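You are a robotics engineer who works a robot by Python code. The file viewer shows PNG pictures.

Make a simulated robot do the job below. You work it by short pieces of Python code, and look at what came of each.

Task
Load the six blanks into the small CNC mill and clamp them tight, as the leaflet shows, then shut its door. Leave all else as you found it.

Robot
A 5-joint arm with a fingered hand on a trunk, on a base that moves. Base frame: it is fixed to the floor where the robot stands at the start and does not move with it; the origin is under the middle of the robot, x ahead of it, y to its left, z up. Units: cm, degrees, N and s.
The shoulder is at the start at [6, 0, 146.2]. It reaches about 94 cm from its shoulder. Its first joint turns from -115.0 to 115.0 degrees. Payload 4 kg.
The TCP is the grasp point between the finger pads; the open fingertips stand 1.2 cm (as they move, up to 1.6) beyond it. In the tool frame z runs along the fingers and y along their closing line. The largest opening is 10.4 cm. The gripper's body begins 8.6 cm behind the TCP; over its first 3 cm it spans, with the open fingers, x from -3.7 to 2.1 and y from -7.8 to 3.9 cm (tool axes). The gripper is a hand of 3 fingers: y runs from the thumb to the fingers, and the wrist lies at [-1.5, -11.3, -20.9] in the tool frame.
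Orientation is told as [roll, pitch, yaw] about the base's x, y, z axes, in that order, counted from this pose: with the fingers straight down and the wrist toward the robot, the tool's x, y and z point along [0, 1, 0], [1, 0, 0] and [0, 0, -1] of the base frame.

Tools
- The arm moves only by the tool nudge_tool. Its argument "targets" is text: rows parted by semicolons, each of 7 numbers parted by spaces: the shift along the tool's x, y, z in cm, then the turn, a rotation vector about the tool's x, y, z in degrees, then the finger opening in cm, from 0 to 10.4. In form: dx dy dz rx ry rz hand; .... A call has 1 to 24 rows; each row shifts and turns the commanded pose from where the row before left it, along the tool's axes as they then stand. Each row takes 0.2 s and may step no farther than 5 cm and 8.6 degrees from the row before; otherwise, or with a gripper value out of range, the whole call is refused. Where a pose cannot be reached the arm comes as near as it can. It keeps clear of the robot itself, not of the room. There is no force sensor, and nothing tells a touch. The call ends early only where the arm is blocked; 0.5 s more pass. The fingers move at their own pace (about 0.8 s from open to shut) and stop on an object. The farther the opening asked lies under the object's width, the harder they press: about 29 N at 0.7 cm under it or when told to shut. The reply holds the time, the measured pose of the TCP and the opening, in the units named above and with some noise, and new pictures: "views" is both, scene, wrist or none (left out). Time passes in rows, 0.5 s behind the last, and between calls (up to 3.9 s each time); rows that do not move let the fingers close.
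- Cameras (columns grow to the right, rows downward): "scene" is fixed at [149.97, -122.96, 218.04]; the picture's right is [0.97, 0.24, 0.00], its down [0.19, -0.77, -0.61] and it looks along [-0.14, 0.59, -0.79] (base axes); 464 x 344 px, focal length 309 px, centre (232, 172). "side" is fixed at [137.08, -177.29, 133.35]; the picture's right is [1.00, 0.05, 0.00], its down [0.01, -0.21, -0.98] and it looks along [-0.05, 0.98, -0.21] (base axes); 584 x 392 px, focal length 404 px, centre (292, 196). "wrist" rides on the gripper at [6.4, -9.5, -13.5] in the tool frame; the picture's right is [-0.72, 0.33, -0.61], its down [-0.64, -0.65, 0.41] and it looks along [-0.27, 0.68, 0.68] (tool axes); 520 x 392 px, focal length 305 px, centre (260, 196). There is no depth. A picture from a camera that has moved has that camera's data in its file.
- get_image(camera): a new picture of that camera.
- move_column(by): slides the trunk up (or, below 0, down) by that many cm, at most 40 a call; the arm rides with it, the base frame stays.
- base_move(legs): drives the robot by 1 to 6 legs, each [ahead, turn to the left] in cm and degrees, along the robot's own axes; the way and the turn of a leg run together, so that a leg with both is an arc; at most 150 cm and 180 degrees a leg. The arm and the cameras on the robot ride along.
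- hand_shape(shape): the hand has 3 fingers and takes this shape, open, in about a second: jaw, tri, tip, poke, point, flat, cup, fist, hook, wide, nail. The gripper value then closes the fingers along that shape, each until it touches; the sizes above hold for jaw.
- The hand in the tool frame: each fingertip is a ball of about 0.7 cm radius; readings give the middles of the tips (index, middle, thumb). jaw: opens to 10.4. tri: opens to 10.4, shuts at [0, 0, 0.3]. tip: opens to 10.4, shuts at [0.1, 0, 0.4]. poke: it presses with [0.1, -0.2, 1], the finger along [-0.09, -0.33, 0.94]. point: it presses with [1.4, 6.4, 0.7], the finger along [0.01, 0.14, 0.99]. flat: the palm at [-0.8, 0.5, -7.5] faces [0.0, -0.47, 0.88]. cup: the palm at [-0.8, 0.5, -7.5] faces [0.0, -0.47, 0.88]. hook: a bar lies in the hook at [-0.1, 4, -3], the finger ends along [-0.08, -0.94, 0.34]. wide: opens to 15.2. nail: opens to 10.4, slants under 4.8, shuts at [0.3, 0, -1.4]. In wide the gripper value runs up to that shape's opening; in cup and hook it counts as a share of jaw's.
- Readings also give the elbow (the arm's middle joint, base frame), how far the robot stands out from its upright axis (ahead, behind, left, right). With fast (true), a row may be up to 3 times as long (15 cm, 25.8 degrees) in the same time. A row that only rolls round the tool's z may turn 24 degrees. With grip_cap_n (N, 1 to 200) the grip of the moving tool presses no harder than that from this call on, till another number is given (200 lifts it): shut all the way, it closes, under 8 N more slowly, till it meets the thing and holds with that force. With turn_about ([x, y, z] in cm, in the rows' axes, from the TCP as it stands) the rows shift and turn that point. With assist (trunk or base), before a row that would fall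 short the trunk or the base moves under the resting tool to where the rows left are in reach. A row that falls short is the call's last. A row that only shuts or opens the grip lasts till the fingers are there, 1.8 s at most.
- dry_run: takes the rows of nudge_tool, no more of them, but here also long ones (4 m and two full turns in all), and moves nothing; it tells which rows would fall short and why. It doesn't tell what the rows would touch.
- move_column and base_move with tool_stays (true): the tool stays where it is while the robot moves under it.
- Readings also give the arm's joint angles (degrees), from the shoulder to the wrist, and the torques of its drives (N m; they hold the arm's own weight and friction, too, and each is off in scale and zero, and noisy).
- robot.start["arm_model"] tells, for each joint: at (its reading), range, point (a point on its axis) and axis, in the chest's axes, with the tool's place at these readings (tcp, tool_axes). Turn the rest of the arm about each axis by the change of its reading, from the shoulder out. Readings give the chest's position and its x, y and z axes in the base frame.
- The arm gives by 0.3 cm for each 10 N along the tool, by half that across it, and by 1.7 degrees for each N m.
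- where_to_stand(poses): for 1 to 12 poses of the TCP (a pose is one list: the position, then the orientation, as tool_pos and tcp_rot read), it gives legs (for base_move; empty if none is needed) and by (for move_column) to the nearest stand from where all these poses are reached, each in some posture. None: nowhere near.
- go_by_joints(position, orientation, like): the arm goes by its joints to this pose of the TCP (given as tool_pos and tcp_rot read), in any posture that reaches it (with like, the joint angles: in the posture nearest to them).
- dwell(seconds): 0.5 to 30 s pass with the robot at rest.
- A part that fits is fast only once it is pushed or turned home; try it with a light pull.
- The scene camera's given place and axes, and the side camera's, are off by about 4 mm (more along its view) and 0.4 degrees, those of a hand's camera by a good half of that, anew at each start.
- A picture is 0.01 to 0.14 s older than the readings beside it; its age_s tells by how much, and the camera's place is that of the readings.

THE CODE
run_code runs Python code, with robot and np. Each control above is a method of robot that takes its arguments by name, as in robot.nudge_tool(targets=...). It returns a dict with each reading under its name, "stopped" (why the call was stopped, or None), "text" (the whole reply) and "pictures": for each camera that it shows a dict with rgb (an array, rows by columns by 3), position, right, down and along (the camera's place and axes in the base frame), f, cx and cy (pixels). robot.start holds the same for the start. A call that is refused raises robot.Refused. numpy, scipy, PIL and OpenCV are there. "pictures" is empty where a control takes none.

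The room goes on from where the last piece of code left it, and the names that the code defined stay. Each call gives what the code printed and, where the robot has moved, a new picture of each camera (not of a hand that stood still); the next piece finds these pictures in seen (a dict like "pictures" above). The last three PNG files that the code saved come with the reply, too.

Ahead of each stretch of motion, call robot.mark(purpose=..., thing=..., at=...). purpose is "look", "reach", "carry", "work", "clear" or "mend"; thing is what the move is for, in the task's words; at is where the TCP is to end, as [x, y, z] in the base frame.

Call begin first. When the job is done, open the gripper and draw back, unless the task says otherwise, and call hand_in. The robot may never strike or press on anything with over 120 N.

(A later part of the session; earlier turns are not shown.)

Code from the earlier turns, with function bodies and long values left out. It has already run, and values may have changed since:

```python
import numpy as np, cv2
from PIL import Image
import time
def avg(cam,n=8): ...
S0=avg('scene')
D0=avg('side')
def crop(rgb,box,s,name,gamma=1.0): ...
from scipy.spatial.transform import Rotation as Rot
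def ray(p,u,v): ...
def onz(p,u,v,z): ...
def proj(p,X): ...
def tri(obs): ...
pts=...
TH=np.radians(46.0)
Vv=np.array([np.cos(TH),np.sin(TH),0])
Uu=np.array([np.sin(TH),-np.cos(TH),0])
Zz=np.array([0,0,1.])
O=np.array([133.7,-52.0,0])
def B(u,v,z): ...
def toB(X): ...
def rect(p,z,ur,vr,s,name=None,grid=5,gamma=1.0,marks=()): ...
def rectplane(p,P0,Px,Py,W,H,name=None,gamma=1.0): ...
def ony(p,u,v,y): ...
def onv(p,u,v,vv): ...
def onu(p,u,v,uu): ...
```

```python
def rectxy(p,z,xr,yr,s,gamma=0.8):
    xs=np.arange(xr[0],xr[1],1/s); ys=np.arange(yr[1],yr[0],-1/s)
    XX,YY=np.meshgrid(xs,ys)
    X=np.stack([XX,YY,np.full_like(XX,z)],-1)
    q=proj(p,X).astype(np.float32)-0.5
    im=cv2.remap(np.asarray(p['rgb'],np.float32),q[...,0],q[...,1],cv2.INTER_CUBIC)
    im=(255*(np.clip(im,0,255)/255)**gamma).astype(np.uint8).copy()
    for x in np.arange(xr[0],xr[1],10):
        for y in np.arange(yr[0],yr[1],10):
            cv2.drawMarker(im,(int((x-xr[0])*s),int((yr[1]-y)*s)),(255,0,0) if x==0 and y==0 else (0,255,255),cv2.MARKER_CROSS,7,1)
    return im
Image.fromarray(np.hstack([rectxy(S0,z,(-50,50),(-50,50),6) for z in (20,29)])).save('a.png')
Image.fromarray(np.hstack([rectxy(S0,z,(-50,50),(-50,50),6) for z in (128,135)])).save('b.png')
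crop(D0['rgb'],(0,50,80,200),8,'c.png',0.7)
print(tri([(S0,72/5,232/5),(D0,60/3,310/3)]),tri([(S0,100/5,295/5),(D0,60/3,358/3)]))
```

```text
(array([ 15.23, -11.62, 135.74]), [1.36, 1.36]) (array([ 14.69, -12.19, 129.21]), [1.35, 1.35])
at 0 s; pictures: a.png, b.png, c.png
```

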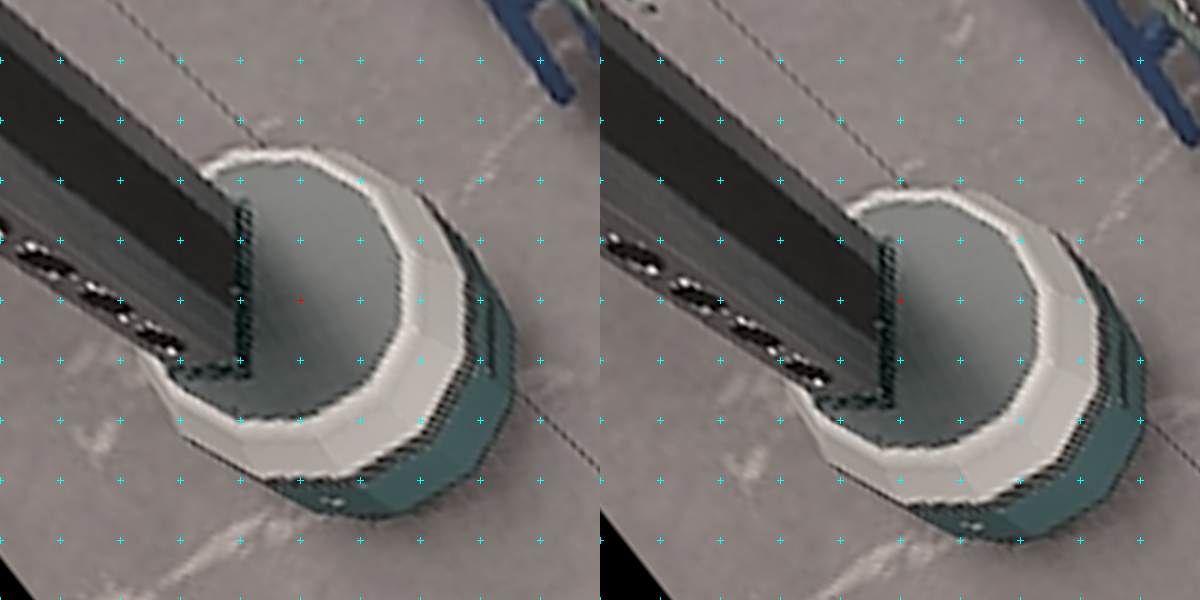

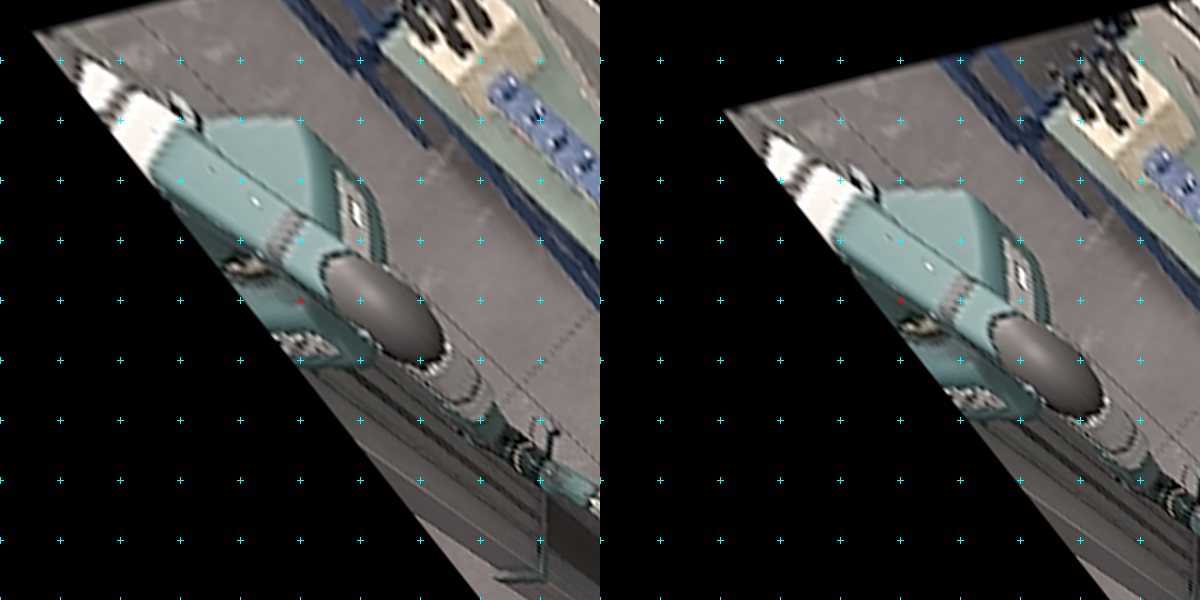

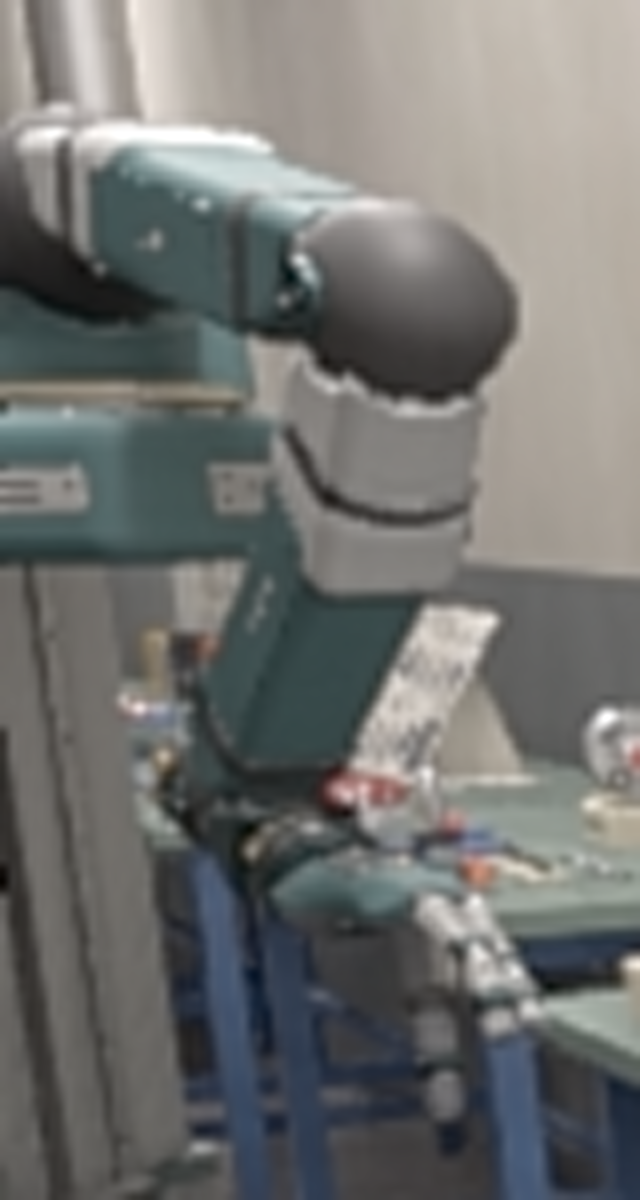

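```python
for i in range(4):
    r=robot.get_image(camera='wrist'); p=r['pictures']['wrist']
    print(list(r.keys()), p['position'],np.round(p['along'],4).tolist(),p['age_s'])
AM=robot.start['arm_model']
JI=[0,1,3,5,6]
q_at=np.array(AM['at'])[JI]; JP=np.array(AM['point'])[JI]; JA=np.array(AM['axis'])[JI]; JA/=np.linalg.norm(JA,axis=1)[:,None]
JR=np.array(AM['range'])[JI]
T0=np.array(AM['tcp']); R0=np.array(AM['tool_axes']).T
u_,s_,vt_=np.linalg.svd(R0); R0=u_@vt_
RB=np.array([[0,1,0],[1,0,0],[0,0,-1.]]).T
def R_from(rpy): return Rot.from_euler('xyz',rpy,degrees=True).as_matrix()@RB
def rpy_from(R): return Rot.from_matrix(R@RB.T).as_euler('xyz',degrees=True)
print(R_from(robot.start['tcp_rot']).round(3).tolist(),R0.round(3).tolist())
def fk_chest(q):
    R=np.eye(3);t=np.zeros(3);pts=[]
    for i in range(5):
        pts.append(R@JP[i]+t)
        Ri=Rot.from_rotvec(JA[i]*np.radians(q[i]-q_at[i])).as_matrix()
        t=R@(JP[i]-Ri@JP[i])+t; R=R@Ri
    return R@T0+t,R@R0,pts
for q in ([0,90,0,0,0],[0,0,0,0,0],[0,90,90,0,0]):
    t,R,pp=fk_chest(q); print(q,t,R.T.round(4).tolist(),np.array(pp).round(2).tolist())
print('wrist in tool',R0.T@(JP[3]-T0),'roll pt',R0.T@(JP[4]-T0),'axis',(R0.T@JA[4]).round(4).tolist())
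for rows in ['0 0 0 0 0 1 10.4','0 0 0 0 0 3 10.4','0 0 0 0 0 6 10.4','0 0 0 0 2 0 10.4','0 0 0 0 8 0 10.4']:
    r=robot.dry_run(targets=rows); print(rows,r)
```

```text
['stopped', 'text', 'taken', 'pictures'] [ 22.16  -0.96 109.81] [0.6236, -0.7246, -0.2934] 0.039
['stopped', 'text', 'taken', 'pictures'] [ 22.16  -0.96 109.81] [0.6236, -0.7246, -0.2934] 0.039
['stopped', 'text', 'taken', 'pictures'] [ 22.16  -0.96 109.81] [0.6236, -0.7246, -0.2934] 0.039
['stopped', 'text', 'taken', 'pictures'] [ 22.16  -0.96 109.81] [0.6236, -0.7246, -0.2934] 0.039
[[0.556, 0.724, 0.408], [0.83, -0.509, -0.227], [0.043, 0.465, -0.884]] [[0.555, 0.725, 0.408], [0.83, -0.508, -0.228], [0.042, 0.466, -0.884]]
[0, 90, 0, 0, 0] [98.93  1.51 -3.54] [[0.0, 1.0, 0.0001], [0.6019, -0.0001, 0.7986], [0.7986, 0.0, -0.6019]] [[6.0, 0.0, -9.99], [6.0, 0.0, 0.01], [39.93, 0.0, -3.73], [75.4, -0.0, -0.01], [82.4, -0.0, -0.0]]
[0, 0, 0, 0, 0] [ 9.55  1.51 92.94] [[-0.0001, 1.0, 0.0], [-0.7986, -0.0001, 0.6019], [0.6019, 0.0, 0.7986]] [[6.0, 0.0, -9.99], [6.0, 0.0, 0.01], [9.74, -0.0, 33.94], [6.02, -0.0, 69.41], [6.01, -0.01, 76.41]]
[0, 90, 90, 0, 0] [ 40.13   1.51 -62.73] [[0.0001, 1.0, -0.0], [0.7986, -0.0001, -0.6019], [-0.6019, 0.0, -0.7986]] [[6.0, 0.0, -9.99], [6.0, 0.0, 0.01], [39.93, 0.0, -3.73], [43.66, -0.0, -39.2], [43.67, -0.0, -46.2]]
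wrist in tool [ -1.51 -11.35 -20.92] roll pt [ -1.51  -7.13 -15.33] axis [-0.0, 0.6018, 0.7986]
0 0 0 0 0 1 10.4 {'stopped': None, 'text': 'every row is in reach\nfingertips at the last pose, as now bent (base frame): [[35.6, -16.6, 104.6], [34.7, -18.1, 104.4], [26.8, -11.0, 99.2]]', 'every row is in reach': '', 'fingertips at the last pose, as now bent (base frame)': [[35.6, -16.6, 104.6], [34.7, -18.1, 104.4], [26.8, -11.0, 99.2]], 'pictures': {}}
0 0 0 0 0 3 10.4 {'stopped': None, 'text': 'every row is in reach\nfingertips at the last pose, as now bent (base frame): [[35.5, -16.8, 104.6], [34.6, -18.2, 104.4], [27.0, -10.8, 99.2]]', 'every row is in reach': '', 'fingertips at the last pose, as now bent (base frame)': [[35.5, -16.8, 104.6], [34.6, -18.2, 104.4], [27.0, -10.8, 99.2]], 'pictures': {}}
0 0 0 0 0 6 10.4 {'stopped': None, 'text': 'would fall short: row 1 (row 1: joint 4 at its end (1 is at the shoulder); short by 0.1 cm and 5.0 degrees; no clear posture reaches the last pose from here; with assist the robot looks for a place from which the rows are in reach)\nfingertips at the last pose, as now bent (base frame): [[35.3, -17.0, 104.6], [34.4, -18.4, 104.4], [27.2, -10.6, 99.2]]', 'would fall short': 'row 1 (row 1: joint 4 at its end (1 is at the shoulder); short by 0.1 cm and 5.0 degrees; no clear posture reaches the last pose from here; with assist the robot looks for a place from which the rows are in reach)', 'fingertips at the last pose, as now bent (base frame)': [[35.3, -17.0, 104.6], [34.4, -18.4, 104.4], [27.2, -10.6, 99.2]], 'pictures': {}}
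0 0 0 0 2 0 10.4 {'stopped': None, 'text': 'every row is in reach\nfingertips at the last pose, as now bent (base frame): [[35.6, -16.5, 104.6], [34.8, -18.0, 104.4], [26.8, -11.1, 99.2]]', 'every row is in reach': '', 'fingertips at the last pose, as now bent (base frame)': [[35.6, -16.5, 104.6], [34.8, -18.0, 104.4], [26.8, -11.1, 99.2]], 'pictures': {}}
0 0 0 0 8 0 10.4 {'stopped': None, 'text': 'would fall short: row 1 (row 1: joint 4 at its end (1 is at the shoulder); short by 0.1 cm and 8.0 degrees; no clear posture reaches the last pose from here; it does with the base -10.0 cm ahead and 0.0 to the left; with assist the robot looks for a place from which the rows are in reach)\nfingertips at the last pose, as now bent (base frame): [[35.6, -16.5, 104.6], [34.9, -18.0, 104.3], [26.8, -11.0, 99.2]]', 'would fall short': 'row 1 (row 1: joint 4 at its end (1 is at the shoulder); short by 0.1 cm and 8.0 degrees; no clear posture reaches the last pose from here; it does with the base -10.0 cm ahead and 0.0 to the left; with assist the robot looks for a place from which the rows are in reach)', 'fingertips at the last pose, as now bent (base frame)': [[35.6, -16.5, 104.6], [34.9, -18.0, 104.3], [26.8, -11.0, 99.2]], 'pictures': {}}
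at 0 s; pictures: scene, wrist, side
```

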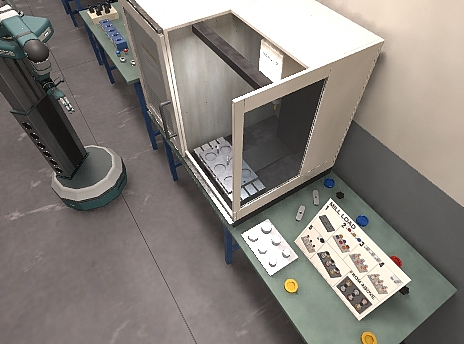

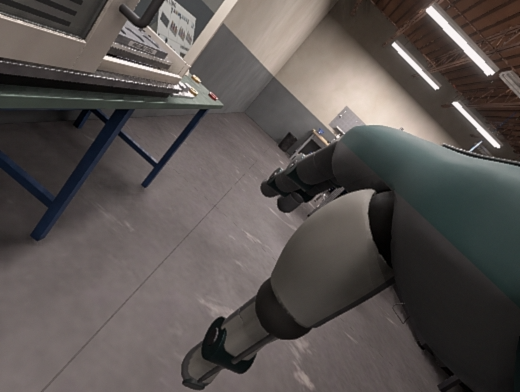

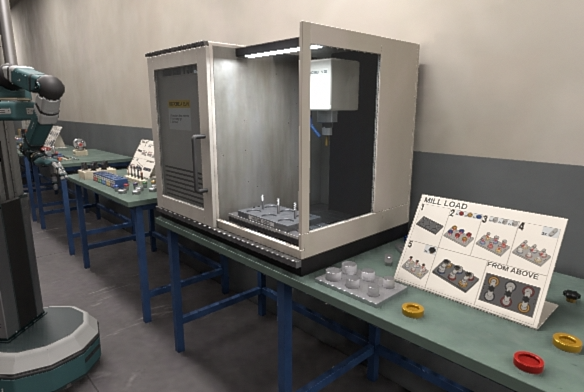

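```python
lib=r'''
import numpy as np, cv2
from scipy.spatial.transform import Rotation as Rot
from scipy.interpolate import CubicSpline, PchipInterpolator
d2r=np.pi/180
RT0=np.array([[0,1,0],[0.6018,0,0.7986],[0.7986,0,-0.6018]]).T
u_,s_,vt_=np.linalg.svd(RT0); RT0=u_@vt_
WT=np.array([-1.51,-11.35,-20.92])
L1=np.hypot(33.93,3.74); A1=np.arctan2(3.74,33.93); L2=np.hypot(35.47,3.72); A2=np.arctan2(3.72,35.47)
def Rx(a): c,s=np.cos(a*d2r),np.sin(a*d2r); return np.array([[1,0,0],[0,c,-s],[0,s,c]])
def Ry(a): c,s=np.cos(a*d2r),np.sin(a*d2r); return np.array([[c,0,s],[0,1,0],[-s,0,c]])
def Rz(a): c,s=np.cos(a*d2r),np.sin(a*d2r); return np.array([[c,-s,0],[s,c,0],[0,0,1]])
MB=np.stack([Uu,Vv,Zz],1)   # bench -> base
HB=np.degrees(np.arctan2(Uu[1],Uu[0]))
def wrap(a): return (a+180)%360-180
# all below in the bench frame. stand = (u, v, heading from +u, shoulder z)
def shoulder(st): return np.array([st[0]+6*np.cos(st[2]*d2r),st[1]+6*np.sin(st[2]*d2r),st[3]])
def ik(st,p,al,j7,pt=(0,0,0)):
    # pt: a point in the tool frame that is to be at p
    S=shoulder(st); Ra=Ry(al)@Rx(j7)@RT0
    off=Ra@(np.asarray(pt,float)-WT)
    d=np.asarray(p,float)-S; r=np.hypot(d[0],d[1])
    az=np.degrees(np.arctan2(d[1],d[0])-np.arcsin(np.clip(off[1]/r,-1,1)))
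    rw=np.sqrt(max(r*r-off[1]**2,0))-off[0]; zw=d[2]-off[2]
    D=np.hypot(rw,zw); c=(D*D-L1*L1-L2*L2)/(2*L1*L2)
    ok=abs(c)<=1; b=np.arccos(np.clip(c,-1,1))
    e1=np.arctan2(-zw,rw)-np.arctan2(L2*np.sin(b),L1+L2*np.cos(b))  # below horizontal
    q2=90+np.degrees(e1-A1); q4=np.degrees(b+A1+A2); q6=al-(q2-90)-q4; q1=wrap(st[2]-az)
    q=np.array([q1,q2,q4,q6,j7])
    lim=min((q-JR[:,0]).min(),(JR[:,1]-q).min())
    R=Rz(az)@Ra
    tcp=np.asarray(p,float)-R@np.asarray(pt,float)
    E=S+Rz(az)@np.array([L1*np.cos(e1),0,-L1*np.sin(e1)])
    return dict(p=tcp,R=R,q=q,E=E,W=tcp+R@WT,S=S,ok=bool(ok and lim>=0),lim=lim,D=D,az=az,al=al,j7=j7)
def level(psi,pitch=0.):
    # closing line turned psi to the left of the arm's plane, pitch = how far its finger end dips
    y=np.array([np.cos(pitch*d2r)*np.cos(psi*d2r),np.cos(pitch*d2r)*np.sin(psi*d2r),-np.sin(pitch*d2r)])
    m=np.hypot(y[0],y[2]); al=np.degrees(np.arctan2(-y[2],y[0])+np.arccos(np.clip(0.6018/m,-1,1)))
    yl=Ry(-al)@y; j7=np.degrees(np.arctan2(-yl[1],yl[2]))
    return al,j7
def seg(a,b,ra,rb,n):
    t=np.linspace(0,1,n)[:,None]
    return np.hstack([np.asarray(a)*(1-t)+np.asarray(b)*t,ra*(1-t)+rb*t])
def hand_spheres(w):
    y=w/2+0.7
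    return np.vstack([seg([0.6,y,0.35],[1.2,y*0.75+2,-4.5],.72,1.0,6),seg([1.2,y*0.75+2,-4.5],[1.2,2.8,-8.6],1.0,1.1,4),
      seg([-1.1,y,0.35],[-1.7,y*0.75+2,-4.5],.72,1.0,6),seg([-1.7,y*0.75+2,-4.5],[-1.7,2.8,-8.6],1.0,1.1,4),
      seg([0,-y,0.3],[0,-y*0.6-2.2,-5],.72,1.05,6),seg([0,-y*0.6-2.2,-5],[0,-5,-10],1.05,1.8,4)])
BODY_T=np.vstack([seg([-0.8,1,-10.5],[-0.8,-5,-11.5],3,3,4),seg([-1,-3,-12],WT,3.3,4.8,6),seg([6.4,-9.5,-13.5],[2,-8.5,-17],2.2,1.5,3)])
def spheres(k,w=8,fingers=True):
    T=np.vstack([BODY_T,hand_spheres(w)]) if fingers else BODY_T
    H=np.hstack([k['p']+T[:,:3]@k['R'].T,T[:,3:]])
    return np.vstack([seg(k['S'],k['E'],7,6.8,9),seg(k['E'],k['W'],6.8,4.8,12),H])
BOX={'table':(-104,79,-4.5,66,74,78.3),'millbase':(-99,0.2,-3,65,78,88.4),'plate':(-46,-2.5,2.3,21.2,85,93),
 'rwall':(-2.6,0.3,-0.2,65,78,158),'lbody':(-100,-48.3,-3,65,78,160),'handle':(-53.5,-50.3,-9,-2,100,123.5),
 'bar':(-49,0,11.3,17,151.5,157),'roof':(-49,0,28.5,65,155,158),'head':(-34,-17,32,55,114,155),'wall':(-300,300,66,80,0,300),
 'leg1':(-14,-9,1,66,0,75),'leg2':(72,78,1,66,0,75),'leg0':(-103,-97,1,66,0,75),'tray':(5.8,30.3,0.3,16.5,78,83.5),
 'stud1':(-35.6,-34.6,11.7,12.7,93,99.2),'stud2':(-26.1,-25.1,11.7,12.7,93,99.2),'stud3':(-16.6,-15.6,11.7,12.7,93,99.2)}
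def sdbox(P,b):
    c=np.array([b[0]+b[1],b[2]+b[3],b[4]+b[5]])/2; h=np.array([b[1]-b[0],b[3]-b[2],b[5]-b[4]])/2
    q=np.abs(P-c)-h
    return np.linalg.norm(np.maximum(q,0),axis=-1)+np.minimum(q.max(-1),0)
LEAF=[22.2,64.8,20.5,78.3,35.8,105.0]
def sdleaf(P):
    a=np.array([0,LEAF[4]-LEAF[2],LEAF[5]-LEAF[3]]); L=np.linalg.norm(a); a/=L; n=np.array([0,-a[2],a[1]])
    Q=P-np.array([0,LEAF[2],LEAF[3]])
    return sdbox(np.stack([Q[:,0],Q@a,Q@n],-1),(LEAF[0],LEAF[1],0,L,-0.3,0.3))
def clear(Sp,skip=()):
    out={}
    for n,b in BOX.items():
        if n in skip: continue
        d=sdbox(Sp[:,:3],b)-Sp[:,3]; out[n]=(float(d.min()),int(d.argmin()))
    if 'leaf' not in skip:
        d=sdleaf(Sp[:,:3])-Sp[:,3]; out['leaf']=(float(d.min()),int(d.argmin()))
    return out
def body_spheres(st):
    L=[[24*np.cos(a),27*np.sin(a),18,5.5] for a in np.linspace(0,2*np.pi,32,endpoint=False)]
    for z in (76,88,100,112,124):
        for x in (-14,-8,-3):
            for y in (-13,-6,0,6,13): L.append([x,y,z,2.2])
    for x in (-12,-4,4,13):
        for y in (-15,-7,0,7,15): L.append([x,y,st[3]-14,4.2])
    L=np.array(L,float); L[:,:3]=L[:,:3]@Rz(st[2]).T+np.array([st[0],st[1],0]); return L
def selfclear(st,k,w=8):
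    Sp=spheres(k,w)[12:]; P=(Sp[:,:3]-np.array([st[0],st[1],0]))@Rz(st[2])
    return float(min((sdbox(P,(-16,17,-18,18,st[3]-17.5,st[3]-10))-Sp[:,3]).min(),(sdbox(P,(-16,-1,-15,15,20,st[3]+60))-Sp[:,3]).min()))
def worst(c,n=3): return [(k,round(v[0],1),v[1]) for k,v in sorted(c.items(),key=lambda t:t[1][0])[:n]]
def arc(st,ahead,turn,f=1.):
    a=ahead*f;t=turn*f*d2r;h=st[2]*d2r
    ch=a*np.sinc(t/2/np.pi)
    return np.array([st[0]+ch*np.cos(h+t/2),st[1]+ch*np.sin(h+t/2),st[2]+turn*f,st[3]])
def fk(st,q):
    t,R,pp=fk_chest(q); M=Rz(st[2]); o=np.array([st[0],st[1],st[3]])
    return dict(p=o+M@t,R=M@R,q=np.array(q),S=o+M@pp[1],E=o+M@pp[2],W=o+M@pp[3],al=q[1]-90+q[2]+q[3],j7=q[4],az=st[2]-q[0])
'''
open('lib1.py','w').write(lib); exec(lib)
def stand_of(r):
    x,y,h=r['robot x, y, heading']; c=r['chest position']; b=toB([(x+c[0])/2,(y+c[1])/2,0])
    return np.array([b[0],b[1],h-HB,c[2]])
st=stand_of(robot.start); print(st)
q0=np.array(robot.start['joint angles'])[JI]
k=fk(st,q0); print(k['p'],toB(robot.start['tool_pos'])); k2=ik(st,k['p'],k['al'],k['j7']); print(k2['q'],q0,np.abs(k2['R']-k['R']).max(),selfclear(st,k))
for ps in (0,10,15,20,30): 
    al,j7=level(ps); R=Ry(al)@Rx(j7)@RT0; print(ps,al,j7,R[:,1],R[:,2])
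KEY='fingertips at the last pose, as now bent (base frame)'
for rows in ['0 0 0 0 0 0 10.4','0 0 0 0 0 0 10.4','100 0 0 0 0 0 10.4','0 100 0 0 0 0 10.4','0 0 100 0 0 0 10.4']:
    t=time.time(); r=robot.dry_run(targets=rows); print(rows,r.get(KEY),time.time()-t)
```

```text
[-132.37  -55.54   44.    146.25]
[-100.3   -44.07  102.17] [-100.2   -44.05  102.04]
[  32.6    92.88  137.39 -115.17    2.7 ] [  32.6   92.9  137.4 -115.2    2.7] 8.606758185225605e-05 0.29176224828906516
0 53.0010777846664 -0.0 [ 1.  0. -0.] [-0.  0. -1.]
10 52.332094619978186 -12.558011430143358 [ 0.98  0.17 -0.  ] [ 0.02 -0.13 -0.99]
15 51.46231788241333 -18.909359555888937 [ 0.97  0.26 -0.  ] [ 0.05 -0.2  -0.98]
20 50.17669213456535 -25.356523184612332 [ 0.94  0.34 -0.  ] [ 0.09 -0.26 -0.96]
30 45.980847848430365 -38.759954195627635 [ 0.87  0.5  -0.  ] [ 0.22 -0.38 -0.9 ]
0 0 0 0 0 0 10.4 [[35.6, -16.5, 104.6], [34.8, -18.0, 104.5], [26.8, -11.1, 99.2]] 0.17236995697021484
0 0 0 0 0 0 10.4 [[35.6, -16.5, 104.6], [34.8, -18.0, 104.5], [26.8, -11.1, 99.2]] 0.1705186367034912
100 0 0 0 0 0 10.4 [[91.2, 66.5, 108.8], [90.4, 65.0, 108.7], [82.3, 72.0, 103.4]] 0.7337279319763184
0 100 0 0 0 0 10.4 [[108.1, -67.4, 151.1], [107.3, -68.8, 151.0], [99.2, -61.9, 145.7]] 0.5199553966522217
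0 0 100 0 0 0 10.4 [[76.4, -39.3, 16.2], [75.6, -40.8, 16.0], [67.6, -33.8, 10.8]] 0.6657977104187012
at 0 s; pictures: scene, wrist, side
```

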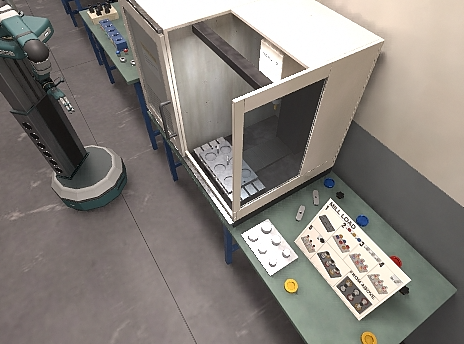

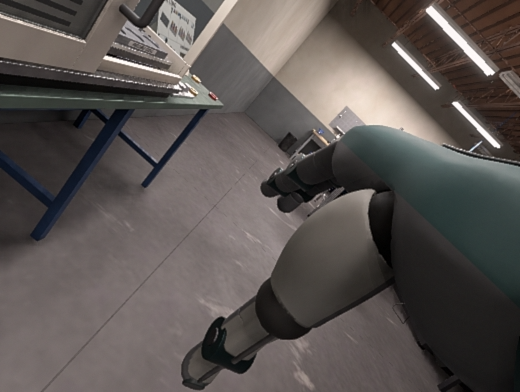

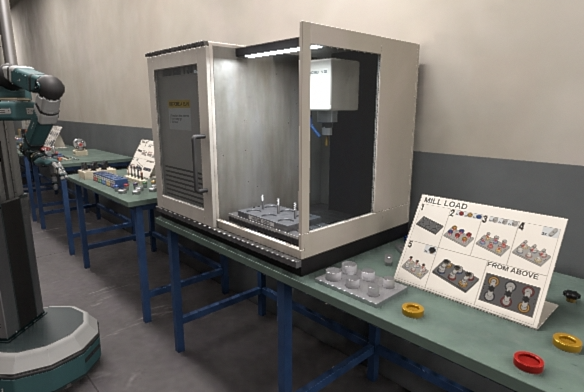

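```python
from scipy.optimize import least_squares, minimize
PK={'FL':(-35.1,7.6),'FM':(-25.6,7.6),'FR':(-16.1,7.6),'BL':(-35.1,16.8),'BM':(-25.6,16.8),'BR':(-16.1,16.8)}
def rep(name,st,p,psi=0,pitch=0,w=7,skip=('table','plate','tray')):
    k=ik(st,p,*level(psi,pitch))
    print(name,'th',round(k['az']-90,1),'q',k['q'].round(0),'D',round(k['D'],1),k['ok'],worst(clear(spheres(k,w),skip)),'self',round(selfclear(st,k),1))
stA=np.array([-4,-47.,30,138])
for n,pk in PK.items():
    for psi in ((0,15) if n[0]=='F' else (0,)): rep(n+str(psi),stA,(*pk,94.2),psi,w=6.6)
rep('y1',stA,(38.3,5.5,79.5)); rep('y1',stA,(38.3,5.5,92))
for u in (10,18,25.5):
    for v in (4.5,12.7): rep('tray',stA,(u,v,82))
rep('red1',stA,(68,3,79.5))
print(worst(clear(body_spheres(stA))))
def plan3(st,goal,t1,a3):
    def f(x):
        s=arc(st,x[0],t1); s=arc(s,x[1],x[2]); s=arc(s,a3,goal[2]-s[2]); return [s[0]-goal[0],s[1]-goal[1],(x[0]-22)*1]
    x=least_squares(f,[22,80,0]).x
    return [[x[0],t1],[x[1],x[2]],[a3,goal[2]-st[2]-t1-x[2]]]
def checklegs(st,legs,q,w=8,show=True):
    best=(99,);s=st.copy()
    for a,t in legs:
        for f in np.linspace(0,1,25):
            s1=arc(s,a,t,f)
            c=worst(clear(body_spheres(s1)),1)[0]; 
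            if c[1]<best[0]: best=(c[1],'body',c,s1.round(1))
            c=worst(clear(spheres(fk(s1,q),w)),1)[0]
            if c[1]<best[0]: best=(c[1],'arm',c,s1.round(1))
        s=arc(s,a,t)
    if show: print('legs',np.round(legs,1).tolist(),'end',s,'clear',best)
    return best[0]
legs=plan3(st,stA,-46,26); checklegs(st,legs,q0)
```

```text
FL0 th 33.8 q [-94.  71.  84. -12.  -0.] D 56.6 True [('stud1', -0.1, 49), ('millbase', 4.7, 34), ('stud2', 7.7, 22)] self 16.0
FL15 th 34.9 q [-95.  71.  85. -14. -19.] D 56.3 True [('stud1', 1.2, 44), ('millbase', 4.6, 34), ('lbody', 7.0, 39)] self 15.9
FM0 th 26.0 q [-86.  67.  96. -20.  -0.] D 52.1 True [('stud2', -0.8, 49), ('millbase', 4.7, 34), ('stud1', 4.7, 39)] self 15.2
FM15 th 27.2 q [-87.  67.  96. -22. -19.] D 51.9 True [('stud2', 0.7, 44), ('stud1', 3.5, 39), ('millbase', 4.6, 34)] self 15.1
FR0 th 16.9 q [-77.  65. 104. -25.  -0.] D 48.8 True [('stud3', -1.3, 46), ('rwall', 4.2, 18), ('millbase', 4.7, 34)] self 13.2
FR15 th 18.2 q [-78.  65. 104. -27. -19.] D 48.5 True [('stud3', 0.0, 44), ('stud2', 3.6, 39), ('millbase', 4.6, 34)] self 13.2
BL0 th 29.6 q [-90.  80.  61.   2.  -0.] D 63.7 True [('stud1', 0.7, 59), ('millbase', 4.7, 34), ('stud2', 5.6, 61)] self 17.3
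BM0 th 22.5 q [-82.  74.  75.  -6.  -0.] D 59.6 True [('stud2', 0.2, 59), ('millbase', 4.7, 34), ('stud3', 6.1, 61)] self 16.3
BR0 th 14.5 q [-75.  71.  84. -12.  -0.] D 56.7 True [('stud3', -0.4, 59), ('rwall', 1.6, 14), ('millbase', 4.7, 34)] self 14.8
y1 th -38.3 q [-22.  94.  64. -15.  -0.] D 62.9 True [('leaf', 10.1, 36), ('rwall', 21.0, 8), ('millbase', 25.4, 31)] self 18.2
y1 th -38.3 q [-22.  73.  85. -15.  -0.] D 56.4 True [('leaf', 15.4, 34), ('rwall', 21.0, 8), ('millbase', 29.9, 31)] self 19.4
tray th -12.0 q [-48.  83.  97. -37.  -0.] D 51.7 True [('rwall', 1.4, 31), ('millbase', 5.1, 31), ('leaf', 15.2, 45)] self 8.7
tray th -10.3 q [-50.  86.  80. -23.  -0.] D 57.9 True [('rwall', -0.5, 31), ('millbase', 5.1, 31), ('leaf', 10.5, 49)] self 10.6
tray th -20.8 q [-39.  84.  93. -34.  -0.] D 53.2 True [('rwall', 6.4, 31), ('millbase', 8.8, 31), ('leaf', 11.8, 34)] self 11.1
tray th -18.0 q [-42.  87.  76. -20.  -0.] D 59.3 True [('leaf', 4.6, 44), ('rwall', 6.5, 31), ('millbase', 9.1, 31)] self 12.3
tray th -28.2 q [-32.  85.  87. -29.  -0.] D 55.4 True [('leaf', 11.5, 34), ('rwall', 12.9, 31), ('millbase', 14.5, 31)] self 13.8
tray th -24.6 q [-35.  89.  69. -16.  -0.] D 61.3 True [('leaf', 3.9, 34), ('rwall', 12.8, 11), ('millbase', 14.9, 31)] self 14.5
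red1 th -55.9 q [ -4. 112.  12.  19.  -0.] D 79.7 False [('leg2', 3.4, 44), ('leaf', 14.8, 37), ('rwall', 30.0, 6)] self 24.0
[('leg1', 16.3, 6), ('rwall', 23.1, 126), ('table', 30.5, 46)]
legs [[22.0, -46.0], [83.5, -2.5], [26.0, 34.5]] end [ -4.   -47.    30.   146.25] clear (16.3, 'body', ('leg1', 16.3, 6), array([ -4. , -47. ,  30. , 146.2]))
at 0 s; pictures: none, as the robot has not moved
```

```python
stA=np.array([1,-48.,30,131])
rep('BL',stA,(*PK['BL'],94.2),w=6.6); rep('y1',stA,(38.3,5.5,79.5))
legs=plan3(st,stA,-46,26); checklegs(st,legs,q0)
def show(r):
    print({k:r.get(k) for k in ('stopped','time','width','joint angles','joint torques','fingertips')})
    print('tcpB',toB(r['tool_pos']),'rot',r['tcp_rot'],'stand',stand_of(r))
robot.mark(purpose='reach',thing='yellow nest',at=B(38.3,5.5,79.5).round(1).tolist())
r=robot.base_move(legs=[[round(float(a),1),round(float(t),1)] for a,t in legs]); print(r['text'])
r=robot.move_column(by=-15); show(r)
```

```text
BL th 32.6 q [-93.  76.  55.  12.  -0.] D 64.9 True [('stud1', 0.9, 59), ('millbase', 4.7, 34), ('stud2', 5.4, 61)] self 19.1
y1 th -33.9 q [-26.  80.  82. -19.  -0.] D 57.3 True [('leaf', 10.0, 36), ('rwall', 23.1, 8), ('millbase', 25.7, 31)] self 17.1
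legs [[22.0, -46.0], [88.6, -3.3], [26.0, 35.3]] end [  1.   -48.    30.   146.25] clear (16.7, 'body', ('leg0', 16.7, 8), array([-105. ,  -48.1,   -2.3,  146.2]))
time: 9.0
tool_pos: [129.77, -107.7, 102.02]
tcp_rot: [2.7, -27.8, -48.6]
width: 10.36
shape: jaw
fingertips: [[0.63, 5.75, 0.22], [-1.1, 5.98, 0.35], [-0.09, -5.92, 0.16]]
joint angles: [32.7, 93.0, 0.0, 137.4, 0.0, -115.2, 2.7]
joint torques: [0.54, -13.31, 0.29, 4.56, -0.11, -1.12, 0.01]
elbow: [132.1, -112.48, 140.6]
trunk travel left (down, up): [-97.5, 1.5]
robot x, y, heading: [102.98, -86.76, -13.4]
stands out: [42.8, 28.6, 32.6, 32.6]
chest position: [102.92, -86.55, 146.26]
chest axes: [[0.9723, -0.2338, 0.0004], [0.2338, 0.9723, 0.0001], [-0.0004, 0.0, 1.0]]
{'stopped': None, 'time': 11.4, 'width': 10.36, 'joint angles': [32.6, 93.2, 0.0, 137.1, 0.0, -115.1, 2.7], 'joint torques': [0.38, -13.27, 0.04, 4.0, -0.1, -1.03, 0.04], 'fingertips': [[0.63, 5.75, 0.22], [-1.1, 5.98, 0.35], [-0.09, -5.92, 0.16]]}
tcpB [ 35.83 -42.62  87.15] rot [2.7, -27.8, -48.6] stand [  2.03 -46.27  30.6  131.44]
at 11 s; pictures: scene, wrist, side
```

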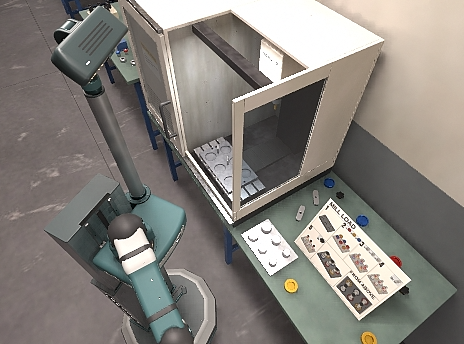

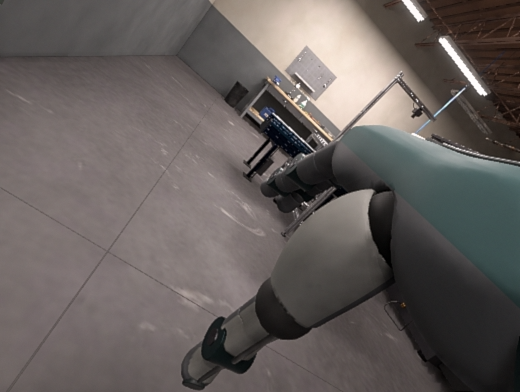

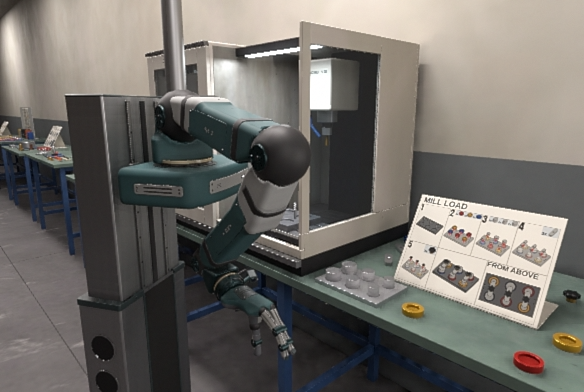

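```python
def overlay(p,Sp,box,s,name,gamma=0.7):
    x0,y0,x1,y1=box
    a=np.clip(np.asarray(p['rgb'],np.float32),0,255)[y0:y1,x0:x1]; a=255*(a/255)**gamma
    im=np.clip(cv2.resize(a,None,fx=s,fy=s,interpolation=cv2.INTER_CUBIC),0,255).astype(np.uint8).copy()
    X=O+Sp[:,:3]@MB.T
    q=proj(p,X); z=(X-p['position'])@p['along']
    for (u,v),zz,rr in zip(q,z,Sp[:,3]):
        if zz>1: cv2.circle(im,(int((u-x0)*s*16),int((v-y0)*s*16)),int(rr/zz*p['f']*s*16),(255,255,0),1,cv2.LINE_AA,4)
    Image.fromarray(im).save(name)
st=stand_of(r); q=np.array(r['joint angles'])[JI]; k=fk(st,q); print(k['p'])
D1=avg('side',4); S1=avg('scene',4)
overlay(D1,spheres(k,10.4),(140,80,330,380),4,'a.png')
crop(D1['rgb'],(175,235,310,370),8,'b.png',0.6)
def inrobot(X): return (toB(X)-np.array([st[0],st[1],0]))@Rz(st[2])
m=tri([(S1,120,150),(D1,172,30)]); print('mast',inrobot(m[0]),m[1])
mm=m[0]
for px in [(95,90),(84,84),(52,57),(103,6),(127,30),(112,60)]:
    o,d=ray(S1,*px); t=((mm-o)[:2]@d[:2])/(d[:2]@d[:2]); print(px,inrobot(o+t*d))
overlay(S1,body_spheres(st),(30,0,260,344),3,'c.png')
```

```text
[ 35.83 -42.54  87.15]
mast [ -2.51  13.2  151.59] [0.97, 0.97]
(95, 90) [ -1.93  14.05 172.08]
(84, 84) [ -2.87  12.64 174.38]
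(52, 57) [ -4.6    9.6  182.39]
(103, 6) [  3.14  19.73 189.97]
(127, 30) [  5.65  21.76 184.81]
(112, 60) [  1.89  18.55 178.52]
at 11 s; pictures: a.png, b.png, c.png
```

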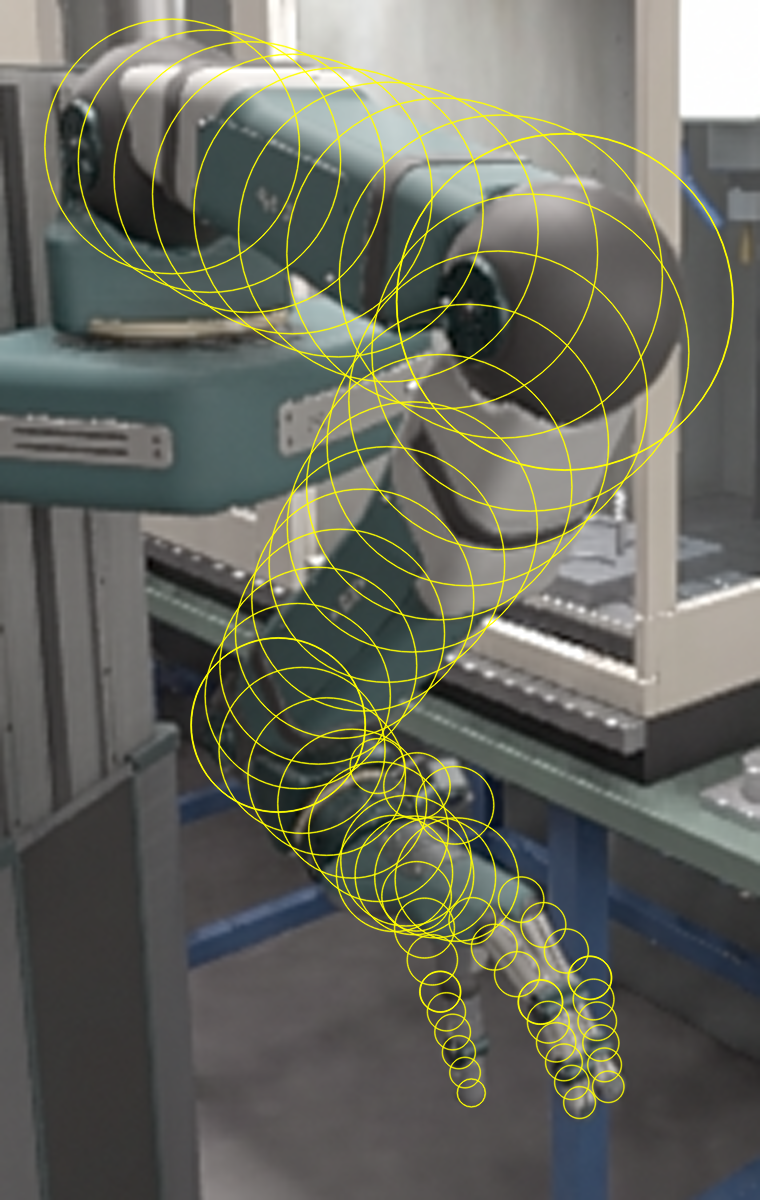

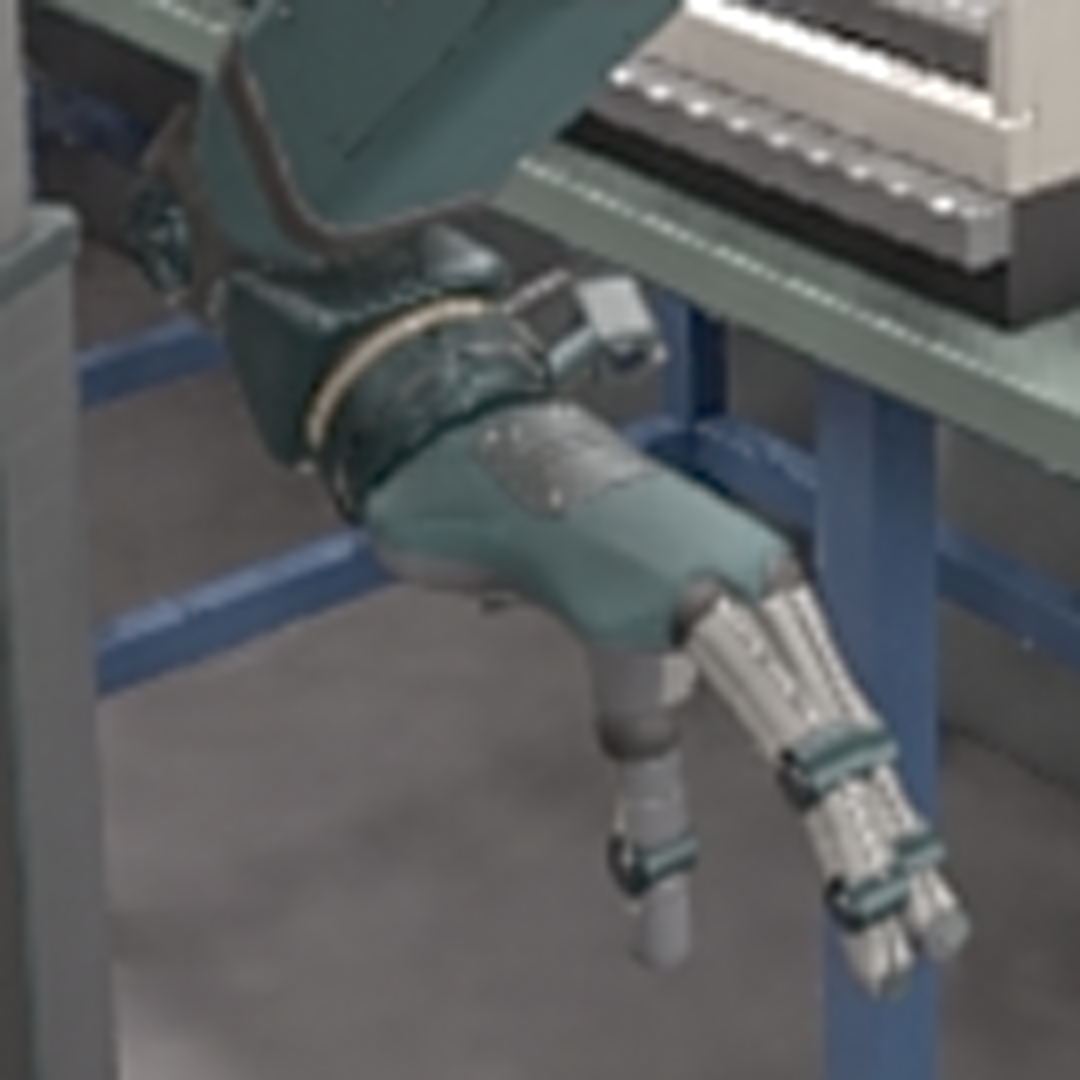

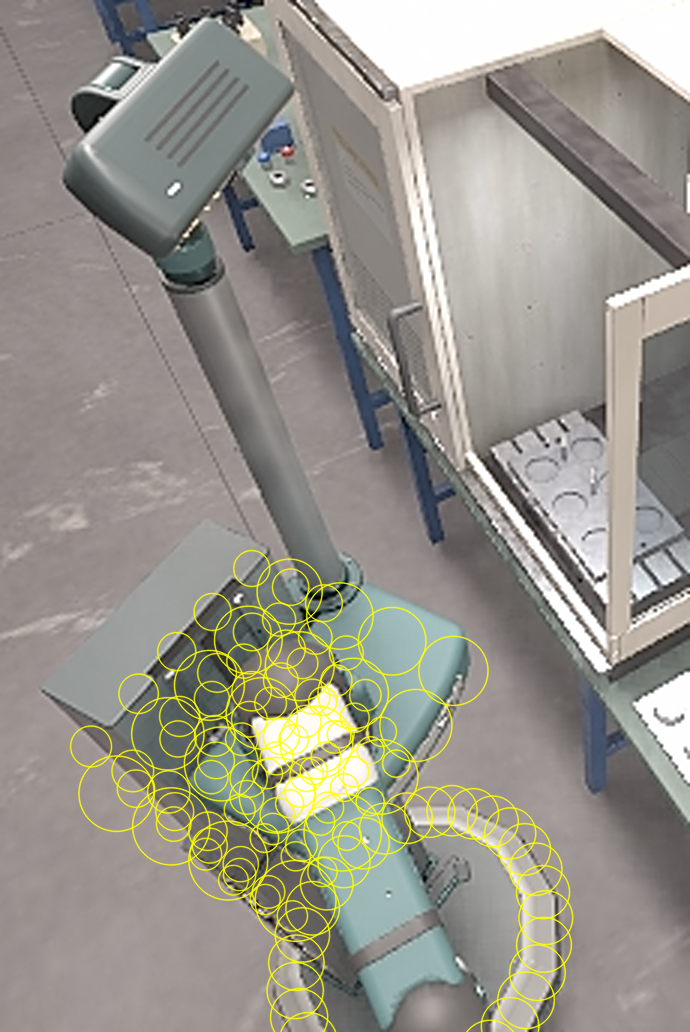

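```python
W1=avg('wrist',4)
crop(W1['rgb'],(160,110,440,392),4,'a.png',0.6)
Rm=R_from(r['tcp_rot']); pm=np.array(r['tool_pos'])
def intool(X): return (X-pm)@Rm
print('cam in tool',intool(W1['position']),[ (np.array(W1[a])@Rm).round(4).tolist() for a in ('right','down','along')])
def sd(x,y): return (175+x/8,235+y/8)
for n,a,b in [('thumb tip',(198,368),sd(662,942)),('ring',(228,342),sd(655,865)),('joint',(283,308),sd(638,735)),('base',(350,235),sd(635,650))]:
    X,e=tri([(W1,*a),(D1,*b)]); print(n,intool(X),e)
tips=np.array(r['fingertips']); print(proj(W1,pm+tips@Rm.T), (proj(D1,pm+tips@Rm.T)-[175,235])*8)
for n,b,x in [('idx ring1',sd(920,852),0.8),('mid ring1',sd(865,898),-1.3),('idx ring2',sd(865,745),1),('mid ring2',sd(815,775),-1.5),('idx kn',sd(778,575),1.2),('mid kn',sd(700,605),-1.7)]:
    o,d=ray(D1,*b); o=intool(o); d=d@Rm; print(n,o+d*(x-o[0])/d[0],d)
```

```text
cam in tool [  6.37  -9.46 -13.64] [[-0.7208, 0.326, -0.6117], [-0.6396, -0.6532, 0.4054], [-0.2673, 0.6835, 0.6793]]
thumb tip [ 0.03 -6.06  0.22] [0.14, 0.14]
ring [ 0.11 -5.16 -1.74] [0.07, 0.07]
joint [ 0.3  -4.27 -5.01] [0.08, 0.08]
base [-0.32 -1.41 -7.26] [0.15, 0.15]
[[268.74 186.82]
 [285.62 201.06]
 [200.59 363.11]] [[928.06 928.01]
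 [876.77 965.4 ]
 [654.82 942.21]]
idx ring1 [ 0.8   6.18 -1.47] [ 0.52 -0.84  0.19]
mid ring1 [-1.3   6.75 -1.26] [ 0.5  -0.84  0.19]
idx ring2 [ 1.    5.05 -3.96] [ 0.52 -0.84  0.15]
mid ring2 [-1.5   6.7  -4.15] [ 0.5  -0.85  0.16]
idx kn [ 1.2   3.4  -8.14] [ 0.51 -0.85  0.1 ]
mid kn [-1.7   4.5  -8.36] [ 0.49 -0.87  0.1 ]
at 11 s; pictures: a.png
```

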